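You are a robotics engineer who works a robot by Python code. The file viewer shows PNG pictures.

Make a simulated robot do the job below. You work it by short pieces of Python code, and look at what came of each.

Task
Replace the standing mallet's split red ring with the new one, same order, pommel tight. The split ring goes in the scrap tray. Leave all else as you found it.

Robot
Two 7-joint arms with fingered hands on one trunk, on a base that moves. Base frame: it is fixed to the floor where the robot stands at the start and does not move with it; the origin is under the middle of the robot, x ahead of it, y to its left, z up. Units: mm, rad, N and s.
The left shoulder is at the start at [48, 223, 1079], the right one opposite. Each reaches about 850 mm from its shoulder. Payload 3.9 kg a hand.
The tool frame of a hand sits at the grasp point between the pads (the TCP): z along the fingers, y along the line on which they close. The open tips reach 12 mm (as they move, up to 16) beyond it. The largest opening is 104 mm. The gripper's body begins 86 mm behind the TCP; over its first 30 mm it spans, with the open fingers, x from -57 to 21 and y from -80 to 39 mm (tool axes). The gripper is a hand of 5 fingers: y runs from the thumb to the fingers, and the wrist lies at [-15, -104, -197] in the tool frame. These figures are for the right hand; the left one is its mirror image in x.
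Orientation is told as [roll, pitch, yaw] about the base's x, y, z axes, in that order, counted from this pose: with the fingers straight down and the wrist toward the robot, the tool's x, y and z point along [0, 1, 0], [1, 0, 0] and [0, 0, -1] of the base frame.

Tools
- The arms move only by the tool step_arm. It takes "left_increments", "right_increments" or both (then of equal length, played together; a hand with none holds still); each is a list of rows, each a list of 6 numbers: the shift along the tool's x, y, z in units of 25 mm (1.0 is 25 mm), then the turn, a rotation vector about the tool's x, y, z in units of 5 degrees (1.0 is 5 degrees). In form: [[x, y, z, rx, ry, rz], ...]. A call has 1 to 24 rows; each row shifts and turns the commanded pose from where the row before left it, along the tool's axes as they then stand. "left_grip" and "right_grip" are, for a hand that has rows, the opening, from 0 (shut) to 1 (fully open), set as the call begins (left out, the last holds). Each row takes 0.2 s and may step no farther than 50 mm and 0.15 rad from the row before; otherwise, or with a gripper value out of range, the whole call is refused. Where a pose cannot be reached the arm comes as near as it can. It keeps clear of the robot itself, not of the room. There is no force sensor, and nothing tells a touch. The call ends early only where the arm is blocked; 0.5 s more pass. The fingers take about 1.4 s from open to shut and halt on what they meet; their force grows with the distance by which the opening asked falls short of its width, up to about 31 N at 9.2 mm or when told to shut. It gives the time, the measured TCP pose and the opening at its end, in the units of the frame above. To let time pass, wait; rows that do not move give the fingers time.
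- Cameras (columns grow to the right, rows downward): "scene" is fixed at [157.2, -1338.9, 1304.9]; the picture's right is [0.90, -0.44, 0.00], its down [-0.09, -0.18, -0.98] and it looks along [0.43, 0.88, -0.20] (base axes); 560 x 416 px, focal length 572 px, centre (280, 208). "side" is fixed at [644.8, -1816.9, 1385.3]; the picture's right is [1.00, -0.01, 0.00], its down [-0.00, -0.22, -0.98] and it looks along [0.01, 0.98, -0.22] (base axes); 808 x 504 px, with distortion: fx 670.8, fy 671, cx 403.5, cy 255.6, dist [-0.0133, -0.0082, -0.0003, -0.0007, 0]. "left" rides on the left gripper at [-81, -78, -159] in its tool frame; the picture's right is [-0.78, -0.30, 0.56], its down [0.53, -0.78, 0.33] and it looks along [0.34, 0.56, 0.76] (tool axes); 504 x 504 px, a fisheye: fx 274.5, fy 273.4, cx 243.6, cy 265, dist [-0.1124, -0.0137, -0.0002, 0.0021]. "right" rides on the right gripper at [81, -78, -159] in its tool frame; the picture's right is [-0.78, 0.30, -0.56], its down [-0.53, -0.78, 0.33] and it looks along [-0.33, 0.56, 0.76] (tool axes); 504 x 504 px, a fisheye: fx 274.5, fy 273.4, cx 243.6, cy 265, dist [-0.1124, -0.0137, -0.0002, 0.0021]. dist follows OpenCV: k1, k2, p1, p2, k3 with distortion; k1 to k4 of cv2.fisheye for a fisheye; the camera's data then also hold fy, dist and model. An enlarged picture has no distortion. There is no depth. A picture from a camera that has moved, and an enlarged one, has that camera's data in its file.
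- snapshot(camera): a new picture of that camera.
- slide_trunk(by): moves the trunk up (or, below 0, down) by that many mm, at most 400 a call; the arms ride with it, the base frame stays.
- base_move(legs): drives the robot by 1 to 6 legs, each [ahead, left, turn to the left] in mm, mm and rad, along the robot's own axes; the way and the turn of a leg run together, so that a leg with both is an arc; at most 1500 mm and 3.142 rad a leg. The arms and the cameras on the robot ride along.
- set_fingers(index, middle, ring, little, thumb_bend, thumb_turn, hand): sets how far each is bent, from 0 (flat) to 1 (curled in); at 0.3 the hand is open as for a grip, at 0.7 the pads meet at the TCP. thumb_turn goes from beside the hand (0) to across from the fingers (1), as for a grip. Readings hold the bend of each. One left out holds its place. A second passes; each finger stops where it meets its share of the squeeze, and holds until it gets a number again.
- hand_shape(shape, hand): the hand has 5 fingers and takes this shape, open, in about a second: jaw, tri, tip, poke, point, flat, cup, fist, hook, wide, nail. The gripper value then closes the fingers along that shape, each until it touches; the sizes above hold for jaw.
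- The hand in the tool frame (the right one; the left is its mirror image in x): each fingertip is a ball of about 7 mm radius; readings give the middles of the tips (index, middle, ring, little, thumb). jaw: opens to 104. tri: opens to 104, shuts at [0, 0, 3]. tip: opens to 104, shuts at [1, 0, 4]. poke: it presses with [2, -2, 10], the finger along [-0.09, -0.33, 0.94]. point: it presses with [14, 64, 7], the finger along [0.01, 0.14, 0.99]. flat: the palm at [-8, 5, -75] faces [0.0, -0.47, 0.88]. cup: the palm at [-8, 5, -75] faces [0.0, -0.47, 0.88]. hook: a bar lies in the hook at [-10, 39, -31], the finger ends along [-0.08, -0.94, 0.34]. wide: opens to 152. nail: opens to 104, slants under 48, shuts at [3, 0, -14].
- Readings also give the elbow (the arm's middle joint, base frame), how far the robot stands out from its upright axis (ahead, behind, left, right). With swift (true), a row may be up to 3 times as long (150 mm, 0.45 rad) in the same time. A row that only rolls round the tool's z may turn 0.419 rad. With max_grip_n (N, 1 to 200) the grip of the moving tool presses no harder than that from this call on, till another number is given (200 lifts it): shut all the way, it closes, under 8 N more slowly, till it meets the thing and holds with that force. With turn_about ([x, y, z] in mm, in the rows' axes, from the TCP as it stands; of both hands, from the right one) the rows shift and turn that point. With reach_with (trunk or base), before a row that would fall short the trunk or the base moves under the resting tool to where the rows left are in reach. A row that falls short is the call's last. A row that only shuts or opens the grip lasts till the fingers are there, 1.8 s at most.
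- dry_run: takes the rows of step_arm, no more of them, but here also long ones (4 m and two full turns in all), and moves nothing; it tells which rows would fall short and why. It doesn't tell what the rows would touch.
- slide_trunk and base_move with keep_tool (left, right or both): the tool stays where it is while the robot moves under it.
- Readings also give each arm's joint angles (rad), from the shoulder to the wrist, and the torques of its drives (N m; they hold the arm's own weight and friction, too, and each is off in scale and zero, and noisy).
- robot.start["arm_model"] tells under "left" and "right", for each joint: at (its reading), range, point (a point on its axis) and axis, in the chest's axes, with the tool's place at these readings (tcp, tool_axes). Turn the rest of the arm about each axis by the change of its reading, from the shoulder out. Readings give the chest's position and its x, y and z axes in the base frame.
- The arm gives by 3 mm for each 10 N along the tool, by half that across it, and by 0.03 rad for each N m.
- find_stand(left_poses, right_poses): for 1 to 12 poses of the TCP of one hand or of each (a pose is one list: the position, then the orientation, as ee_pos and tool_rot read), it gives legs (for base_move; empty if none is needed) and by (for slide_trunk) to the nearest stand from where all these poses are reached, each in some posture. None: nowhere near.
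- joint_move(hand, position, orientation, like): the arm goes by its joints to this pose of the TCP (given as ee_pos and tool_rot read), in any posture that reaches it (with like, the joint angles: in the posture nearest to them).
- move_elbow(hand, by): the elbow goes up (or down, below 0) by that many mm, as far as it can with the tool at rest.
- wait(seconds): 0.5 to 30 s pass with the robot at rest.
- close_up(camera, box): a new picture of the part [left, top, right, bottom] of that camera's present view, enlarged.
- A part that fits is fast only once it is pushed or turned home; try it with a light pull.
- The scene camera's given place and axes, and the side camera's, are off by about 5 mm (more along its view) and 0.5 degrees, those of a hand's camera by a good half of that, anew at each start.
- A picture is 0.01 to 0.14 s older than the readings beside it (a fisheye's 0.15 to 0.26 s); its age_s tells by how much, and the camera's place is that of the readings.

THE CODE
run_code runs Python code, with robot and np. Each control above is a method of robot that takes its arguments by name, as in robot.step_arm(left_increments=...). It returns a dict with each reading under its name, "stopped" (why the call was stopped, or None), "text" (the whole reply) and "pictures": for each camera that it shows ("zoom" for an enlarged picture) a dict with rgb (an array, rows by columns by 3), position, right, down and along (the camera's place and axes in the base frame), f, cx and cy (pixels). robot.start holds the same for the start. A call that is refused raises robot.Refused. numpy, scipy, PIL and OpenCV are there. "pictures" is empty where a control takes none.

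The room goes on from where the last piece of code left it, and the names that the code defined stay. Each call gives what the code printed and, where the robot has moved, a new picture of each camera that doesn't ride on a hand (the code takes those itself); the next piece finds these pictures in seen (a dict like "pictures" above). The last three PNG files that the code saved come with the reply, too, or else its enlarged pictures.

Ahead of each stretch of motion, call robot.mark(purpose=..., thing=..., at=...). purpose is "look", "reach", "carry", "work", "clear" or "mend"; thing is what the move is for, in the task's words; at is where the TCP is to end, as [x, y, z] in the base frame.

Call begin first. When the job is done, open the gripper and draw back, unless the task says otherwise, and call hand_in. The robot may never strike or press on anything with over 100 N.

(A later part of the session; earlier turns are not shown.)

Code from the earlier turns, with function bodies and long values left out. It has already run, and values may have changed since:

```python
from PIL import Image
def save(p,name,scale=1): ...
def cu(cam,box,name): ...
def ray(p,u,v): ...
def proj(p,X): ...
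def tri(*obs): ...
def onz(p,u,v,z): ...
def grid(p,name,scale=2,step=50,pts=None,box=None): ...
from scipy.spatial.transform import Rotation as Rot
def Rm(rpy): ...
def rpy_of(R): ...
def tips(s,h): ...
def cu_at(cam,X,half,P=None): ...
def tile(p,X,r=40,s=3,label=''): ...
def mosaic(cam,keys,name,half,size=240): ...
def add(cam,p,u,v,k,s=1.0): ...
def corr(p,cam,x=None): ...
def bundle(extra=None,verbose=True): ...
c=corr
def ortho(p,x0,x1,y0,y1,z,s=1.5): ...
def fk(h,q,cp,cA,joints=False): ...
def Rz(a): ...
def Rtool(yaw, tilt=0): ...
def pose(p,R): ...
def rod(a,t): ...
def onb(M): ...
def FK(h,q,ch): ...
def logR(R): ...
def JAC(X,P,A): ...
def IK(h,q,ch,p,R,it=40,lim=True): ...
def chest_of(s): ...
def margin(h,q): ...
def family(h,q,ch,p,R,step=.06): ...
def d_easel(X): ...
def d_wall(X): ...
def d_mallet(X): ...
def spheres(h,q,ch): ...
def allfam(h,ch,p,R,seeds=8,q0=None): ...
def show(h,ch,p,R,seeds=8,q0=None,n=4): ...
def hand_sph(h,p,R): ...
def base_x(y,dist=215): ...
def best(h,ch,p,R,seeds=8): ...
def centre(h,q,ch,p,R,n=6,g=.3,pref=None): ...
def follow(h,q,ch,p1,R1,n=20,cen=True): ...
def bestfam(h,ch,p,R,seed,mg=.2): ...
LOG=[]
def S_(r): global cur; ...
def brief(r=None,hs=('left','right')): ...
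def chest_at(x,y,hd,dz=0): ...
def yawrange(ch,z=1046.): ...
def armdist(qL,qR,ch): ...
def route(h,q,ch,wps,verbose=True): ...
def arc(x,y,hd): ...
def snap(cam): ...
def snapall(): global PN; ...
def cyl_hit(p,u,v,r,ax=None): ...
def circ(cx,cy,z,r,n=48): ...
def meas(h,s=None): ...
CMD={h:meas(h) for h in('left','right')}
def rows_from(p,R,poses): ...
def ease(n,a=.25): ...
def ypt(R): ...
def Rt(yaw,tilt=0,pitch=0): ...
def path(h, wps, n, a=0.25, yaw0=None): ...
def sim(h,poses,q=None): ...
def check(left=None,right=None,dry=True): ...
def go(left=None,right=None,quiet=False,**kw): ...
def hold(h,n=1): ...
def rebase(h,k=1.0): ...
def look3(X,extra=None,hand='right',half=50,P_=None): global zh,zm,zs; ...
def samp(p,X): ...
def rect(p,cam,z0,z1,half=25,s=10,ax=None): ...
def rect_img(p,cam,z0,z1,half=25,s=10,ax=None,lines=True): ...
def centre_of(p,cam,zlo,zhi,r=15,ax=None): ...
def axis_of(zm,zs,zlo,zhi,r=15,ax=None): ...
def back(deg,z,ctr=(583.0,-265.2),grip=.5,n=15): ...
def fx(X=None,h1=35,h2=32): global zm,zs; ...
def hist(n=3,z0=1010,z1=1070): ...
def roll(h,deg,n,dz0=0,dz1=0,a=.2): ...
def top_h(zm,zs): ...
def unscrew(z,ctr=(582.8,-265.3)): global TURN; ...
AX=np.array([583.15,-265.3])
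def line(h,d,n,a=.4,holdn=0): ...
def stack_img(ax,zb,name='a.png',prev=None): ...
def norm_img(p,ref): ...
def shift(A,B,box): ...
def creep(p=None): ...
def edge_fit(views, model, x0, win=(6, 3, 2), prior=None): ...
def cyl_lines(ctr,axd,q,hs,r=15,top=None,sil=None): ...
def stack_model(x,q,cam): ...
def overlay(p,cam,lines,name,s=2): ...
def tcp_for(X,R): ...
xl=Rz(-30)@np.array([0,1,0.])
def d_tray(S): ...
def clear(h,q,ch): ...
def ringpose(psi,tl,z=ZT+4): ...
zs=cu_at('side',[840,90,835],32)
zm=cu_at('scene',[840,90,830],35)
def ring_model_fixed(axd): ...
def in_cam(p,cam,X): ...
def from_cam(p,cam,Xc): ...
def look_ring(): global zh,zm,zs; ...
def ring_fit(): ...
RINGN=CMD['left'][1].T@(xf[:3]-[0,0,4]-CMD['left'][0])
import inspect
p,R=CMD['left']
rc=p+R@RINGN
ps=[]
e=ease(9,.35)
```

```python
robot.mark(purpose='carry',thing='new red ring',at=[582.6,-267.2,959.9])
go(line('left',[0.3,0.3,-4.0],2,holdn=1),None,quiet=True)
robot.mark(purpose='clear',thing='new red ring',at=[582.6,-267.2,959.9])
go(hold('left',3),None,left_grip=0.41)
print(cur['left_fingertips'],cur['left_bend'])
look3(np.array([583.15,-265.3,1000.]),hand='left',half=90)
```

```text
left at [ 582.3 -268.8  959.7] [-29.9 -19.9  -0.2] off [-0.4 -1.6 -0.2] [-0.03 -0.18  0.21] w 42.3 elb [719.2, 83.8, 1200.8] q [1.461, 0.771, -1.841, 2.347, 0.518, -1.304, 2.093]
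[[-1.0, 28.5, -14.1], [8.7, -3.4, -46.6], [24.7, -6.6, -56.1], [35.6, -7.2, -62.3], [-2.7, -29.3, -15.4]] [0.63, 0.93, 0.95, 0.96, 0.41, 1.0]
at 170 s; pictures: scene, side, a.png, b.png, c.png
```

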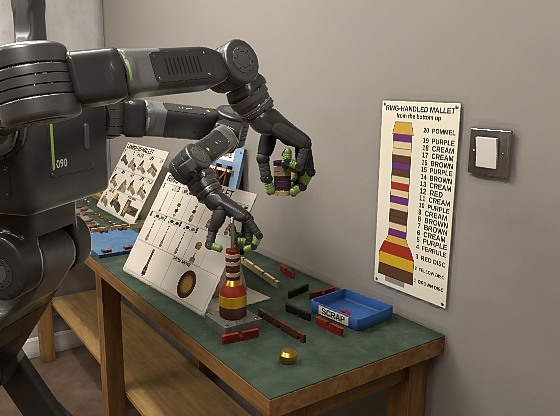

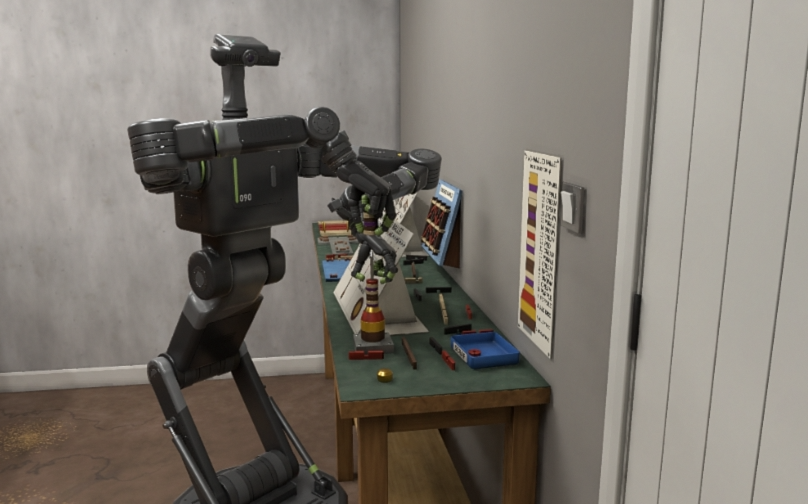

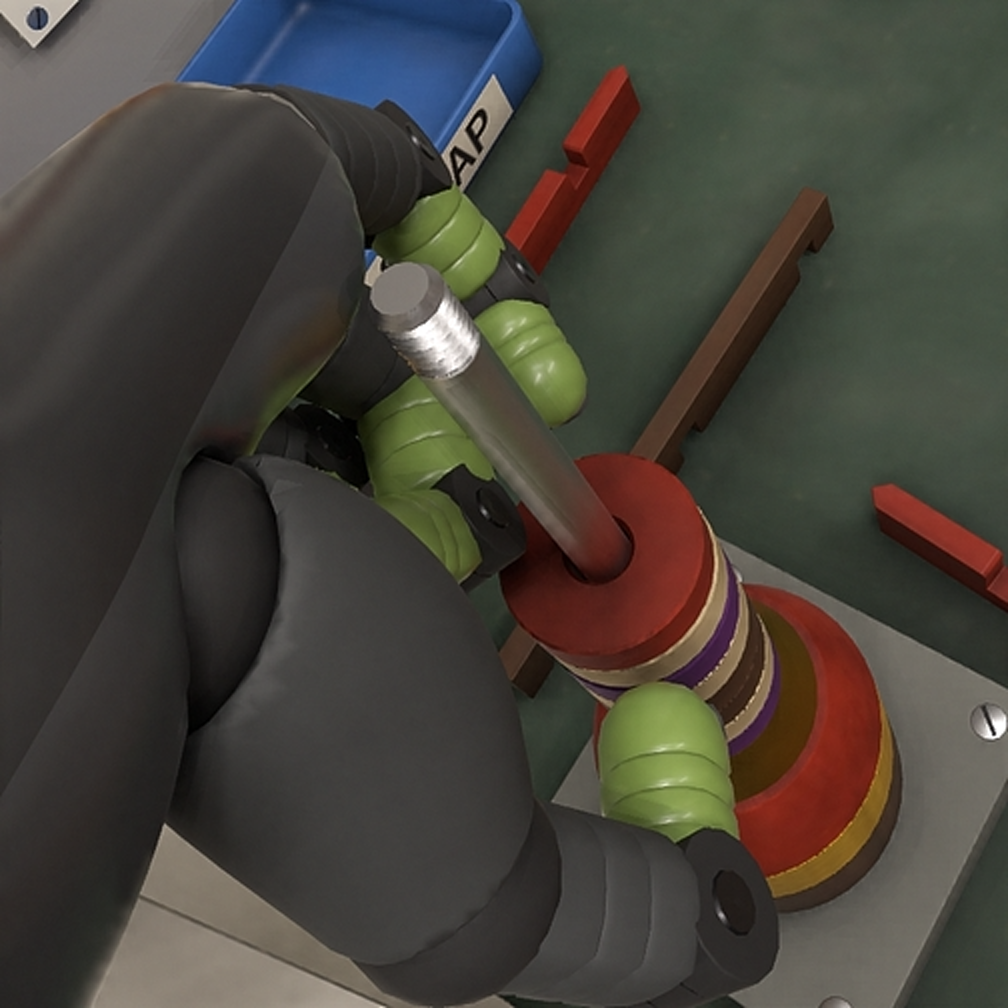

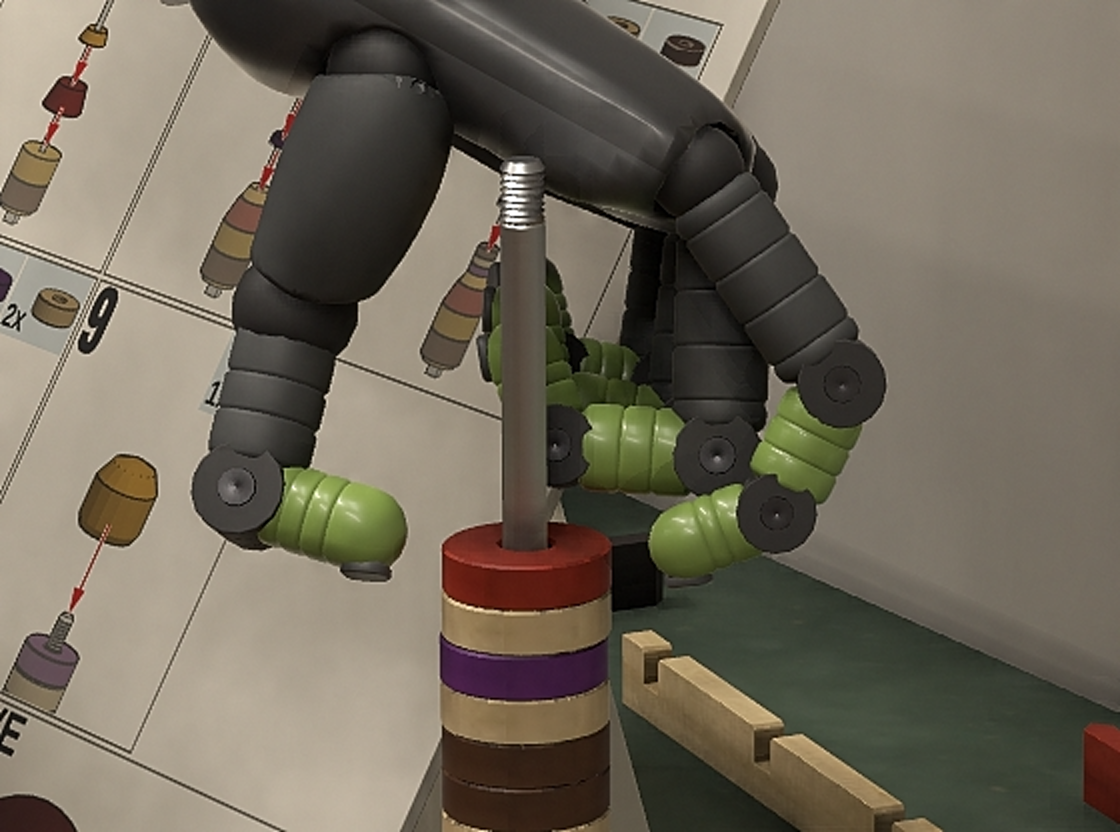

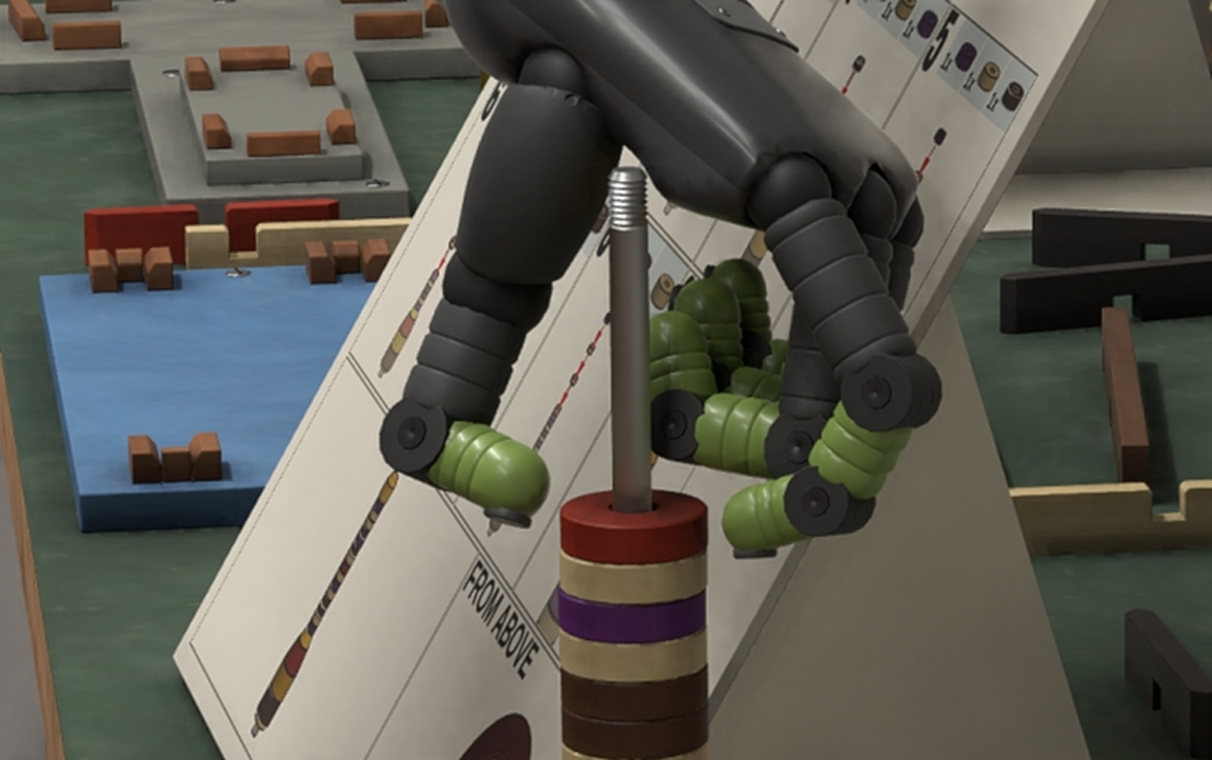

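```python
p,R=CMD['left']
wp=[(*(p+4*xl+[0,0,20]),-30,-20),(*(p+9*xl+[0,0,85]),-30,-20),(*(p+22*xl+[10,0,135]),-30,-19),(680,-190,1160,-28,-16),(765,-75,1190,-25,-13)]
PL=path('left',wp,16,.25)
for q in PL: print(q[0].round(1))
check(PL,None,True)
```

```text
[ 583.4 -266.   965.7]
[ 584.8 -263.5  982.4]
[ 585.7 -261.8 1008. ]
[ 586.7 -260.1 1037.9]
[ 592.  -255.7 1068. ]
[ 603.7 -248.1 1095. ]
[ 619.9 -237.  1116.3]
[ 641.1 -222.  1135.4]
[ 663.7 -204.5 1151. ]
[ 684. -186. 1162.]
[ 702.7 -165.6 1171.1]
[ 720.8 -142.9 1179.2]
[ 738.2 -118.5 1185.4]
[ 752.5  -96.2 1188.8]
[ 761.8  -80.6 1189.9]
[ 765.  -75. 1190.]
left err 0.000 mg 0.10 [ 2.01  1.46 -1.51  2.14  1.46 -1.42  1.03] elb [ 640.  296. 1261.] {'easelArm': 37, 'easelHand': 34, 'wallArm': 104, 'wallHand': 77, 'mallet': 43} step 32.6 mm 0.019 rad
arm distance 114
every row is in reach
left fingertips at the last pose, as now bent (base frame): [[790.0, -85.0, 1203.0], [768.0, -56.0, 1233.0], [773.0, -38.0, 1238.0], [777.0, -27.0, 1241.0], [737.0, -61.0, 1204.0]]
at 170 s; pictures: scene, side
```

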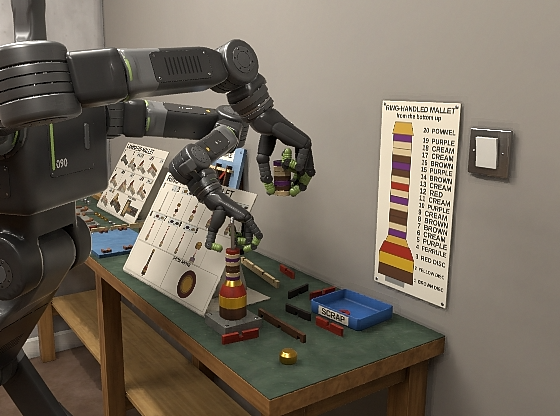

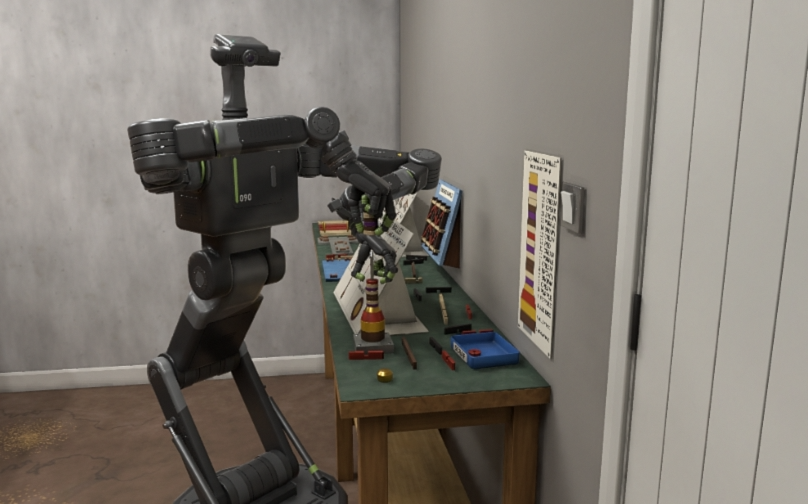

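```python
robot.mark(purpose='clear',thing='new red ring',at=[765,-75,1190])
go(PL,None)
pz=creep()
Image.fromarray(pz['rgb']).save('a.png')
fx([*AX,1000]); print(axis_of(zm,zs,1000,1025,3.9), axis_of(zm,zs,966,971,15))
Image.fromarray(zm['rgb']).save('b.png')
```

```text
left at [ 763.2  -74.9 1189.5] [-25.  -12.9  -0.4] off [-1.8  0.1 -0.5] [-0.07 -0.41  0.13] w 42.3 elb [637.1, 297.3, 1260.6] q [1.951, 1.471, -1.454, 2.154, 1.445, -1.419, 1.037]
{'top': array([-9.01, -3.88]), 'mid': array([-6.4 , -2.46]), 'low': array([-0.38, -0.13]), 'index': array([-0.04, -0.09]), 'thumb': array([ 0.11, -0.42])}
(array([ 583.11, -265.54]), np.float64(3.9), np.float64(3.9)) (array([ 583.5 , -265.36]), np.float64(15.0), np.float64(14.9))
at 174 s; pictures: scene, side, a.png, b.png
```

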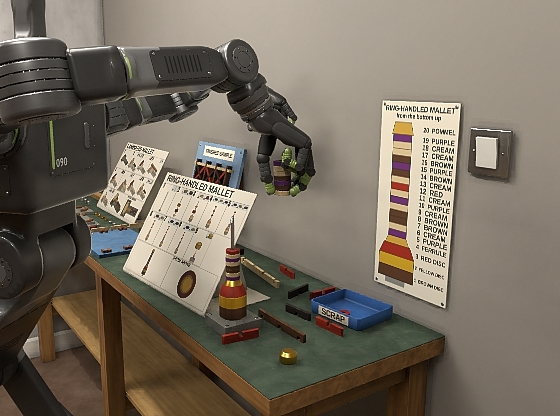

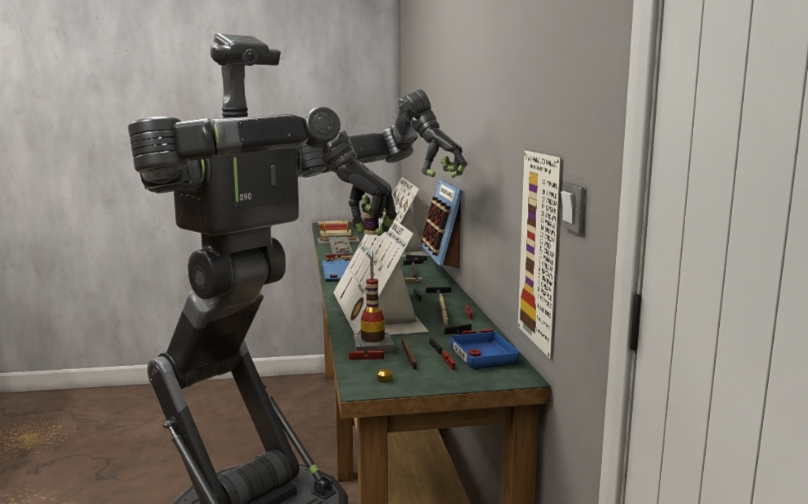

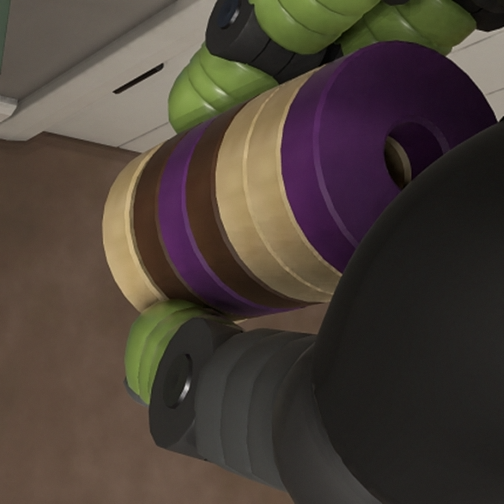

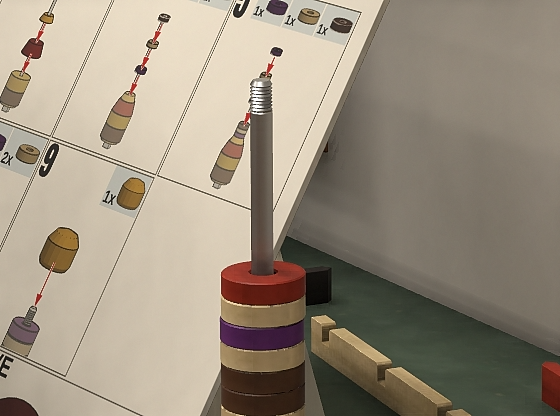

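```python
wp=[(584.5,-310,1088,-10,1.29,2.46),(583.0,-266.9,1064,-10,1.29,2.46)]
PR=path('right',wp,20,.45)
for q in PR: print(q[0].round(1),end=' ')
print()
Q=check(None,PR,False)
```

```text
[ 590.  -478.5 1134.9] [ 589.8 -474.  1134.4] [ 589.6 -466.8 1133.6] [ 589.3 -457.  1132.2] [ 588.9 -445.  1130.2] [ 588.5 -431.4 1127.5] [ 588.  -416.4 1124. ] [ 587.5 -400.7 1119.9] [ 587.  -384.6 1115.1] [ 586.5 -368.7 1110. ] [ 585.9 -353.  1104.5] [ 585.4 -337.5 1098.8] [ 584.9 -322.7 1093. ] [ 584.5 -308.8 1087.5] [ 584.  -296.6 1081.7] [ 583.7 -286.2 1075.9] [ 583.4 -277.9 1070.9] [ 583.2 -271.9 1067.1] [ 583.  -268.1 1064.8] [ 583.  -266.9 1064. ] 
right err 0.000 mg 0.44 [ 1.8   0.25 -1.7   1.98 -1.99  1.2  -1.81] elb [ 305. -509. 1308.] {'easelArm': 259, 'easelHand': 108, 'wallArm': 387, 'wallHand': 278, 'mallet': 123} step 16.7 mm 0.000 rad
arm distance 176
at 174 s; pictures: none, as the robot has not moved
```

```python
robot.mark(purpose='carry',thing='the seven upper rings',at=[583.0,-266.9,1064])
go(None,PR+[PR[-1]])
pz=creep()
im,a,b=stack_img(AX,1050,'a.png')
def stack_fit(a,b,pz=None,x0=None):
    p,R=CMD['right']
    x0=np.r_[p+[1.2,1.8,.7],0,0] if x0 is None else x0
    x,e,n=edge_fit([(b,'side',None),(a,'scene',None)],stack_model,x0,prior=lambda x:x[3:]/30)
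    print('stack fixed',x.round(2),round(e,2),n); return x
xs=stack_fit(a,b)
overlay(a,'scene',stack_model(xs,c(a,'scene'),'scene'),'b.png'); overlay(b,'side',stack_model(xs,c(b,'side'),'side'),'c.png')
print('rod',axis_of(*fx([*AX,1030]),1015,1035,3.9))
```

```text
right at [ 584.4 -265.9 1065.5] [-9.6  1.1  2.6] off [1.4 1.  1.5] [-0.12  0.14  0.38] w 22.7 elb [299.7, -509.9, 1308.1] q [1.792, 0.25, -1.688, 1.97, -1.984, 1.211, -1.824]
{'top': array([-9.55, -4.13]), 'mid': array([-6.46, -4.25]), 'low': array([-0.66,  1.26]), 'index': array([1.98, 1.07]), 'thumb': array([ 0.15, -1.37])}
stack fixed [ 5.83400e+02 -2.65170e+02  1.06555e+03  5.00000e-02  2.14000e+00] 0.08 165
rod (array([ 583.11, -265.54]), np.float64(3.9), np.float64(3.9))
at 179 s; pictures: scene, side, a.png, b.png, c.png
```

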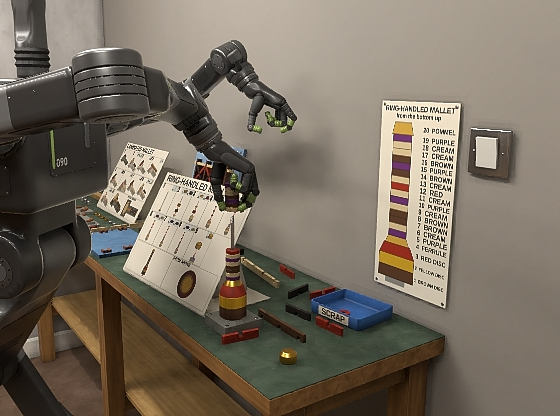

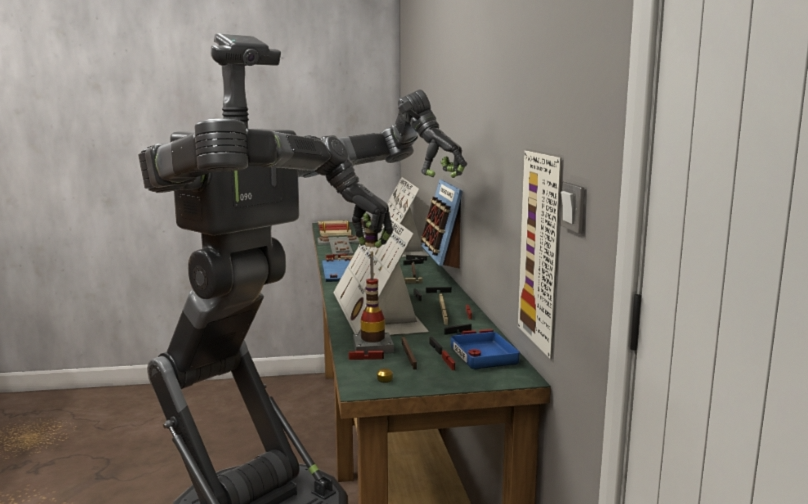

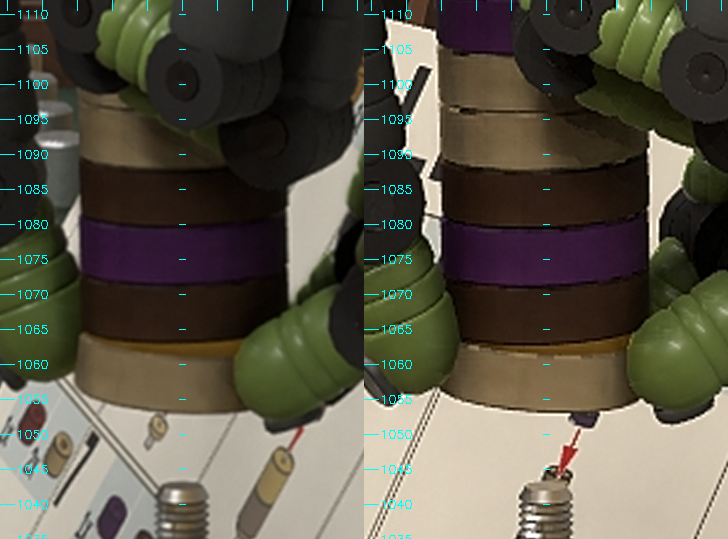

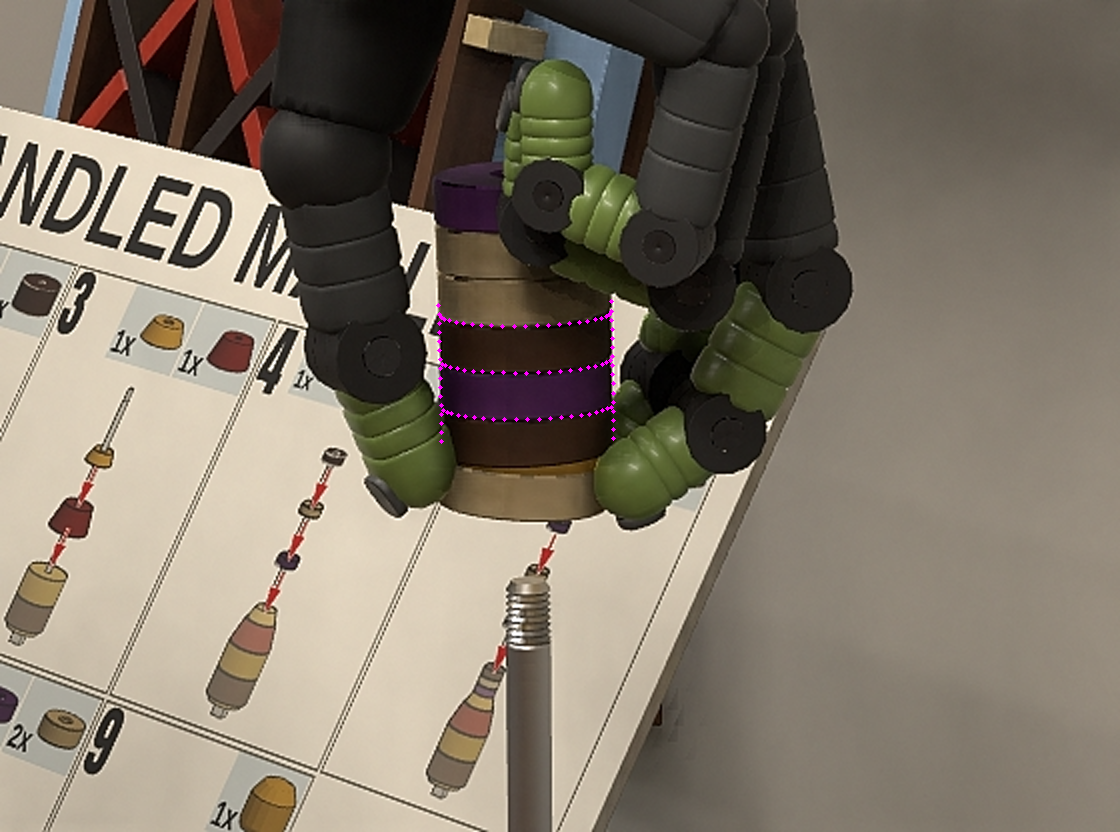

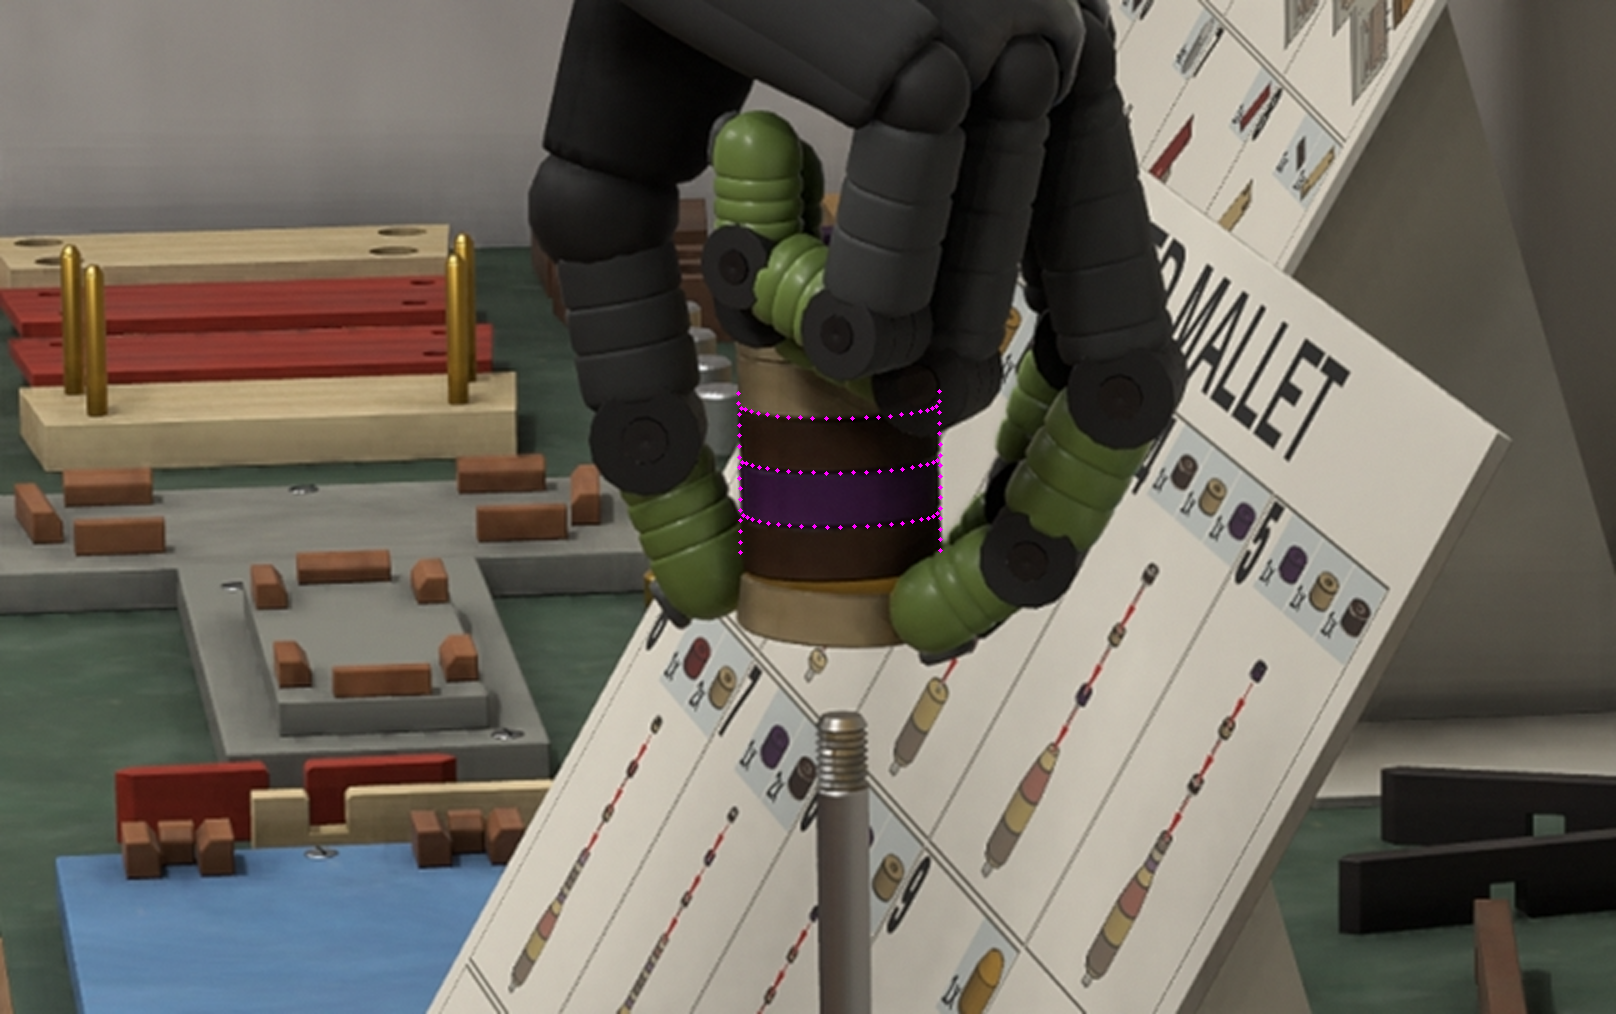

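```python
p,R=CMD['right']; R1=Rot.from_euler('x',1.0,degrees=True).as_matrix()@R; print(ypt(R1))
y1,t1,p1=ypt(R1)
PR=path('right',[(582.9,-267.4,1055,y1,t1,p1),(582.9,-267.4,1033,y1,t1,p1)],8,.35)
robot.mark(purpose='carry',thing='the seven upper rings',at=[582.9,-267.4,1033])
go(None,PR+[PR[-1]])
pz=creep()
im,a,b=stack_img(AX,1020,'a.png')
xs=stack_fit(a,b)
Image.fromarray(pz['rgb']).save('b.png')
print('rod',axis_of(*fx([*AX,1010]),995,1015,3.9))
```

```text
(np.float64(-10.00540530403934), np.float64(2.2748003161997383), np.float64(2.6337765727526636))
right at [ 584.  -267.  1037.8] [-9.7  2.1  2.2] off [1.1 0.4 4.8] [-0.29 -0.41  0.28] w 22.7 elb [305.3, -513.0, 1285.4] q [1.735, 0.257, -1.728, 1.979, -2.066, 1.176, -1.791]
{'top': array([ -7.67, -16.43]), 'mid': array([ -3.86, -13.11]), 'low': array([ 4.09, -1.52]), 'index': array([-3.6 ,  0.28]), 'thumb': array([-0.68, -0.92])}
stack fixed [ 5.83240e+02 -2.65260e+02  1.03191e+03 -3.30000e-01  5.80000e-01] 0.08 162
rod (array([ 583.2 , -265.31]), np.float64(3.9), np.float64(3.9))
at 181 s; pictures: scene, side, a.png, b.png
```

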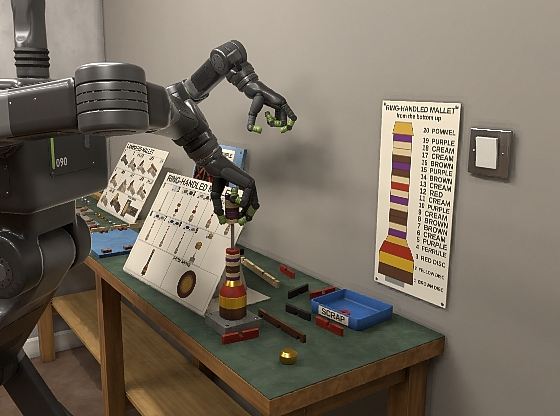

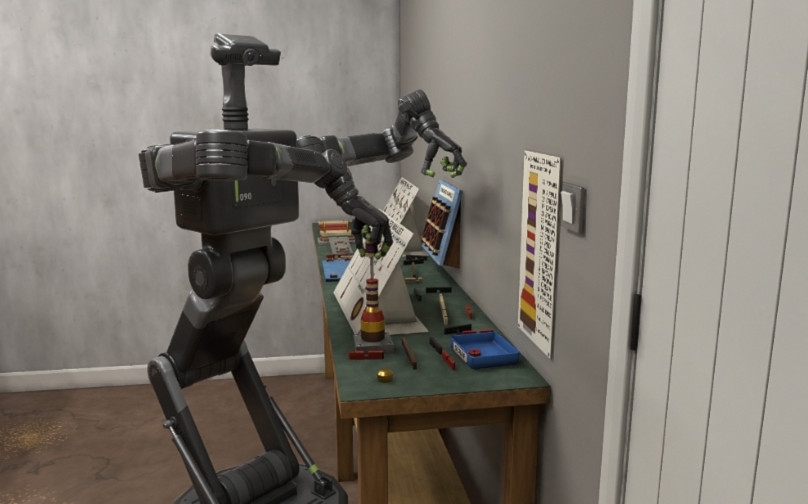

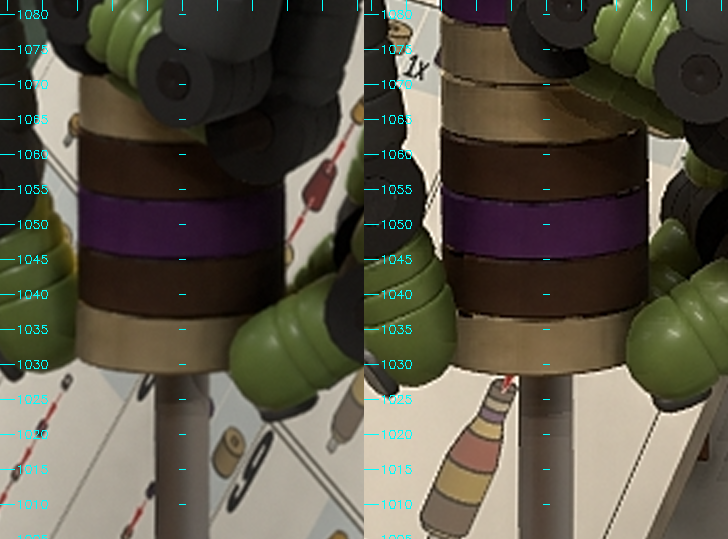

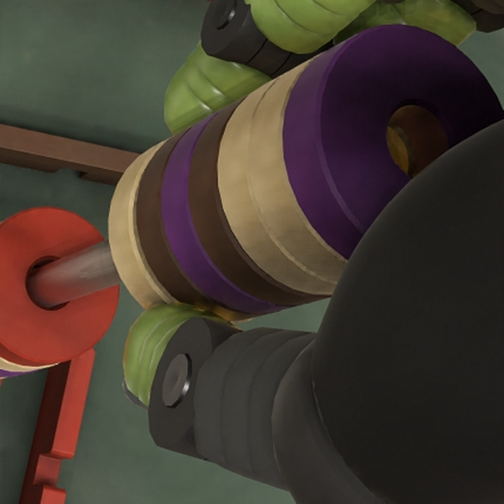

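```python
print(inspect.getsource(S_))
print(cur['text'])
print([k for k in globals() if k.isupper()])
snapall()
zh=cu_at('right',[*AX,1040],70,PN); zm=cu_at('scene',[*AX,1040],22,PN); zs=cu_at('side',[*AX,1040],20,PN)
grid(zh,'a.png',2,0,None); grid(zm,'b.png',2,0,None); grid(zs,'c.png',1.5,0,None)
```

```text
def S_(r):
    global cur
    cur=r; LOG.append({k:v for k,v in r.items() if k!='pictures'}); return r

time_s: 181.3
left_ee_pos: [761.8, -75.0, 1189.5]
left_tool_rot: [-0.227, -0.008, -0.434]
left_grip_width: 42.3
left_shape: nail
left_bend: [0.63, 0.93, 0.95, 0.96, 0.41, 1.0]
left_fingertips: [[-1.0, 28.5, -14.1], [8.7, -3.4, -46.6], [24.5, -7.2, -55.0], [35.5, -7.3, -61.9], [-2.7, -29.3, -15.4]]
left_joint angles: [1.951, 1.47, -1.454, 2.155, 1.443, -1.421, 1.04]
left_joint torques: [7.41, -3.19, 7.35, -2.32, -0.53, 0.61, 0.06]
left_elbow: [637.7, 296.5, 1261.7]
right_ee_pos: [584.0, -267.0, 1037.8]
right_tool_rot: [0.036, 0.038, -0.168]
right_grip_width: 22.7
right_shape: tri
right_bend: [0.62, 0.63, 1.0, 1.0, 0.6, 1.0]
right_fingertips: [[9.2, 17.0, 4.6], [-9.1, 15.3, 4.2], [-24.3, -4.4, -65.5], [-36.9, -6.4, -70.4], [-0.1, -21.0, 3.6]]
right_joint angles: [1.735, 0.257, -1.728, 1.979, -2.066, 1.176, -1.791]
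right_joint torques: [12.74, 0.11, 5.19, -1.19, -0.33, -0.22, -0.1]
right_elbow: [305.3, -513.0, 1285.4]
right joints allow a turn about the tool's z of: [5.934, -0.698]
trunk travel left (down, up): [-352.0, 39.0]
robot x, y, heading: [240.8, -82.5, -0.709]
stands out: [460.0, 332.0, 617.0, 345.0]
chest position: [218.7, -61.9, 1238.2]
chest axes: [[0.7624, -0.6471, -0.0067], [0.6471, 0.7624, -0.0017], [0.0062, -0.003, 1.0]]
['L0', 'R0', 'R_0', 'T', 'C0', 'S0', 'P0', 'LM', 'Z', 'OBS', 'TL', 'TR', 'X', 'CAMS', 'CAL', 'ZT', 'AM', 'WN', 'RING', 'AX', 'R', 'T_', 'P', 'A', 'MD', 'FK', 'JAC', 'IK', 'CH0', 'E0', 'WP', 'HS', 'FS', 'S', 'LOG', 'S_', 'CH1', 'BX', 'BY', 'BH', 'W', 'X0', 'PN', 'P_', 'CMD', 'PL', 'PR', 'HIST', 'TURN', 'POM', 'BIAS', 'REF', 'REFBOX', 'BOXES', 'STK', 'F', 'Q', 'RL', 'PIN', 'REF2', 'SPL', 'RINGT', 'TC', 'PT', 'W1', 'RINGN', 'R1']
at 181 s; pictures: a.png, b.png, c.png
```

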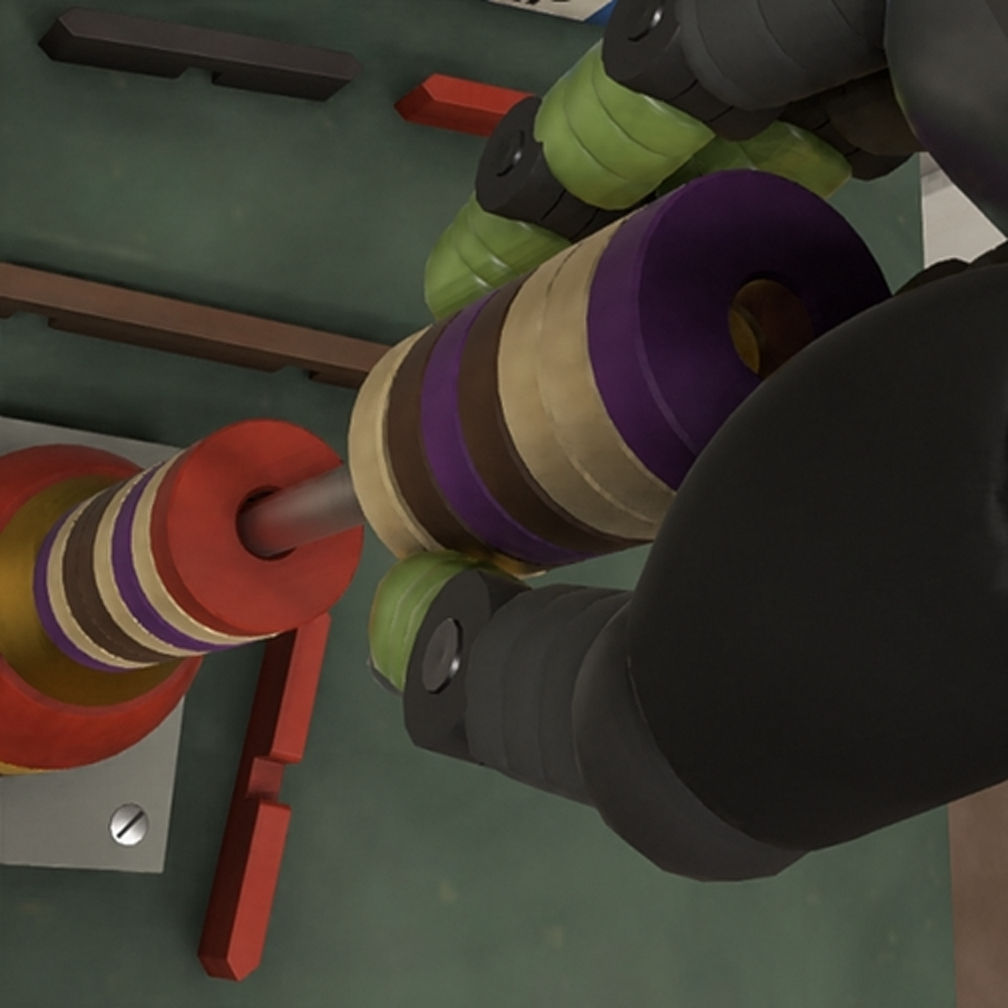

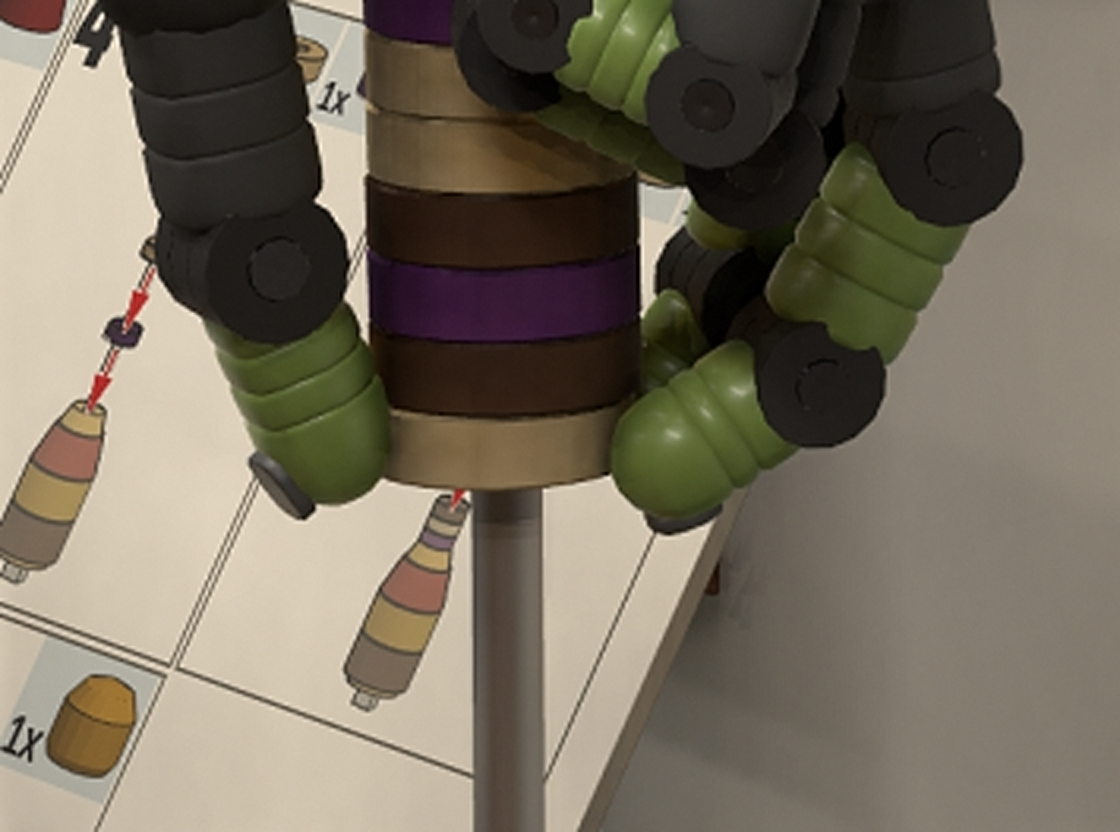

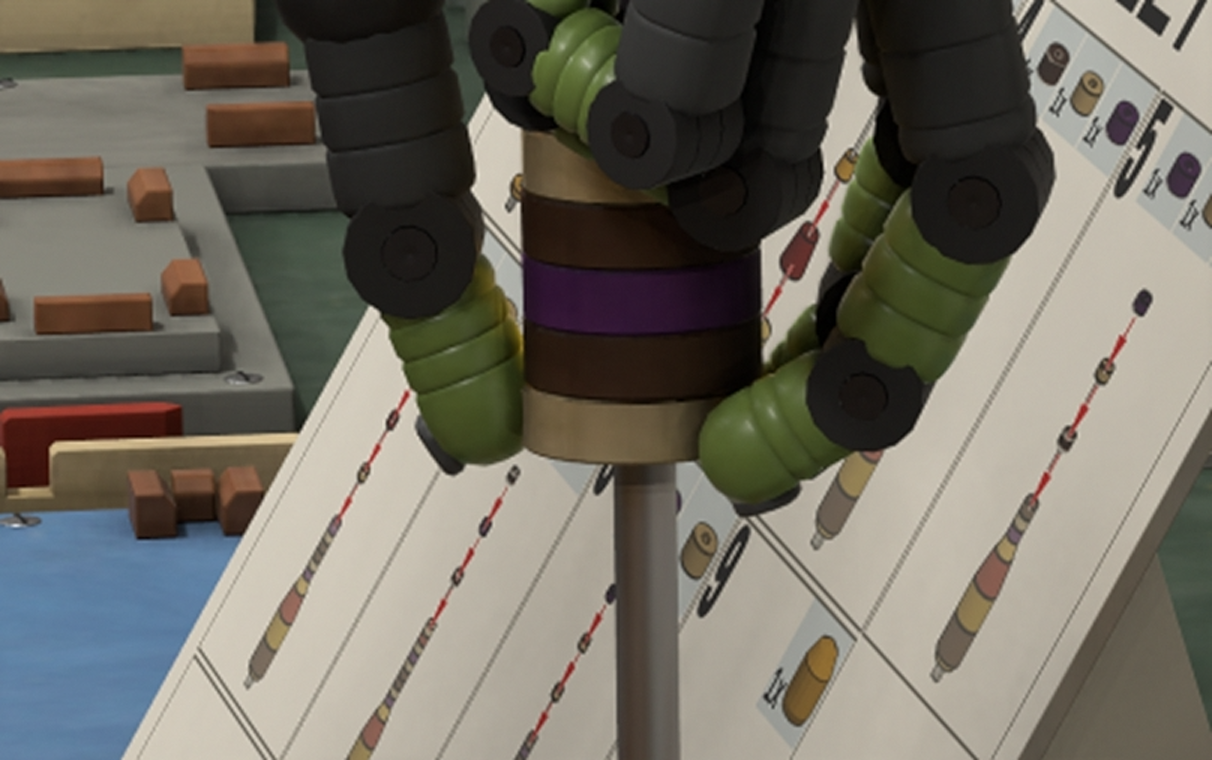

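```python
for L in LOG[-3:]: print(L['time_s'],L['right_ee_pos'],L['right_joint torques'],L['right_fingertips'])
print('--- earlier, near the rod')
for L in LOG:
    p=np.array(L['right_ee_pos'])
    if np.linalg.norm(p[:2]-AX)<5 and abs(L['right_tool_rot'][2]+.17)<.1: print(L['time_s'],L['right_ee_pos'],L['right_joint torques'],L['right_grip_width'])
```

```text
174.3 [592.3, -477.5, 1136.0] [16.83, -1.09, 7.68, -1.81, -0.3, -0.64, -0.02] [[9.2, 17.0, 4.6], [-8.9, 17.2, 3.7], [-25.1, -6.6, -61.8], [-35.8, -6.1, -68.2], [-0.1, -21.0, 3.6]]
179.2 [584.4, -265.9, 1065.5] [14.69, 1.26, 7.11, -1.34, -0.65, -0.28, -0.04] [[9.2, 17.0, 4.6], [-8.9, 17.2, 3.7], [-25.1, -6.6, -61.8], [-35.8, -6.1, -68.2], [-0.1, -21.0, 3.6]]
181.3 [584.0, -267.0, 1037.8] [12.74, 0.11, 5.19, -1.19, -0.33, -0.22, -0.1] [[9.2, 17.0, 4.6], [-9.1, 15.3, 4.2], [-24.3, -4.4, -65.5], [-36.9, -6.4, -70.4], [-0.1, -21.0, 3.6]]
--- earlier, near the rod
103.0 [581.5, -264.8, 1012.4] [14.93, 0.22, 6.9, -0.82, -0.75, -0.12, 0.0] 46.2
104.5 [583.5, -266.0, 982.1] [14.77, -0.01, 6.9, -0.44, -0.69, -0.13, -0.01] 37.7
105.7 [583.3, -266.0, 982.1] [14.59, 0.58, 7.07, -0.37, -0.7, -0.09, 0.0] 25.7
107.0 [584.8, -266.1, 993.3] [15.38, -0.11, 7.16, -0.88, -0.6, -0.15, -0.05] 23.2
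109.7 [584.6, -266.2, 1046.3] [15.19, 1.01, 7.18, -1.53, -0.6, -0.23, -0.08] 23.1
111.7 [584.7, -266.3, 1046.2] [15.01, 0.74, 7.18, -1.28, -0.69, -0.14, -0.01] 23.1
112.8 [583.6, -266.0, 1046.8] [15.09, 0.9, 7.12, -1.34, -0.71, -0.15, -0.03] 23.1
113.7 [583.8, -266.1, 1046.7] [14.97, 0.63, 7.26, -1.3, -0.67, -0.13, -0.01] 23.1
179.2 [584.4, -265.9, 1065.5] [14.69, 1.26, 7.11, -1.34, -0.65, -0.28, -0.04] 22.7
181.3 [584.0, -267.0, 1037.8] [12.74, 0.11, 5.19, -1.19, -0.33, -0.22, -0.1] 22.7
at 181 s; pictures: none, as the robot has not moved
```

```python
q=np.array(cur['right_joint angles']); ch=(np.array(cur['chest position']),np.array(cur['chest axes']).T)
X,T,P,A=FK('right',q,ch); Jv=np.cross(A,X-P)/1000
dt=np.array(cur['right_joint torques'])-np.array([15.0,.8,7.15,-1.3,-.67,-.15,-.03])
print('F ext',np.linalg.lstsq(Jv,-dt,rcond=None)[0].round(1))
snapall()
zh=cu_at('right',[*AX,1030],60,PN); qh=c(zh,'right')
print('cam',qh['position'].round(1))
v=qh['position'][:2]-AX; v/=np.linalg.norm(v); w=np.array([-v[1],v[0]]); print('toward cam',v.round(2),'lateral',w.round(2))
# rod + red ring in the hand picture
mR=lambda x,q,cam:cyl_lines(np.array([x[0],x[1],972.7]),np.array([0,0,1.]),q,[],3.9,None,(6,22))+[circ(x[0],x[1],x[2],14.6,40)]
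xr,e,n=edge_fit([(zh,'right',None)],mR,[*AX,972.7],win=(10,5,3,2),prior=lambda x:[(x[2]-972.7)*3]); print('rod by hand cam',xr.round(2),e,n)
m13=lambda x,q,cam:cyl_lines(x[:3],np.array([x[3]/57.3,x[4]/57.3,1]),q,[0.3,8.1],14.9,None,(1,7))
x13,e,n=edge_fit([(zh,'right',None)],m13,[*AX,1031.9,0,0],win=(8,4,2),prior=lambda x:[(x[2]-1031.9)*3,x[3]/5,x[4]/5]); print('r13 by hand cam',x13.round(2),e,n)
x14,e,n=edge_fit([(zh,'right',None)],stack_model,[*AX,1040,0,0],win=(8,4,2),prior=lambda x:[(x[2]-1040)*3,x[3]/30,x[4]/30]); print('r14 by hand cam',x14.round(2),e,n)
overlay(zh,'right',mR(xr,qh,'right')+m13(x13,qh,'right')+stack_model(x14,qh,'right'),'a.png')
x13f,e,n=edge_fit([(zm,'scene',None),(zs,'side',None)],m13,[*AX,1031.9,0,0],win=(8,4,2),prior=lambda x:[x[3]/30,x[4]/30]); print('r13 fixed',x13f.round(2),e,n)
```

```text
F ext [-1.6 -0.9  6.3]
cam [ 522.6 -179.7 1204.3]
toward cam [-0.58  0.82] lateral [-0.82 -0.58]
rod by hand cam [ 583.13 -264.74  972.71] 0.09246858673065074 60
r13 by hand cam [ 5.8226e+02 -2.6376e+02  1.0319e+03  2.0000e-02 -1.5200e+00] 0.06336754163661992 42
r14 by hand cam [ 5.8305e+02 -2.6460e+02  1.0400e+03  6.7000e-01  1.1700e+00] 0.06425128585933625 122
r13 fixed [ 5.80500e+02 -2.64600e+02  1.03136e+03  2.52000e+00  2.90000e-01] 0.08119531033454294 62
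at 181 s; pictures: a.png
```

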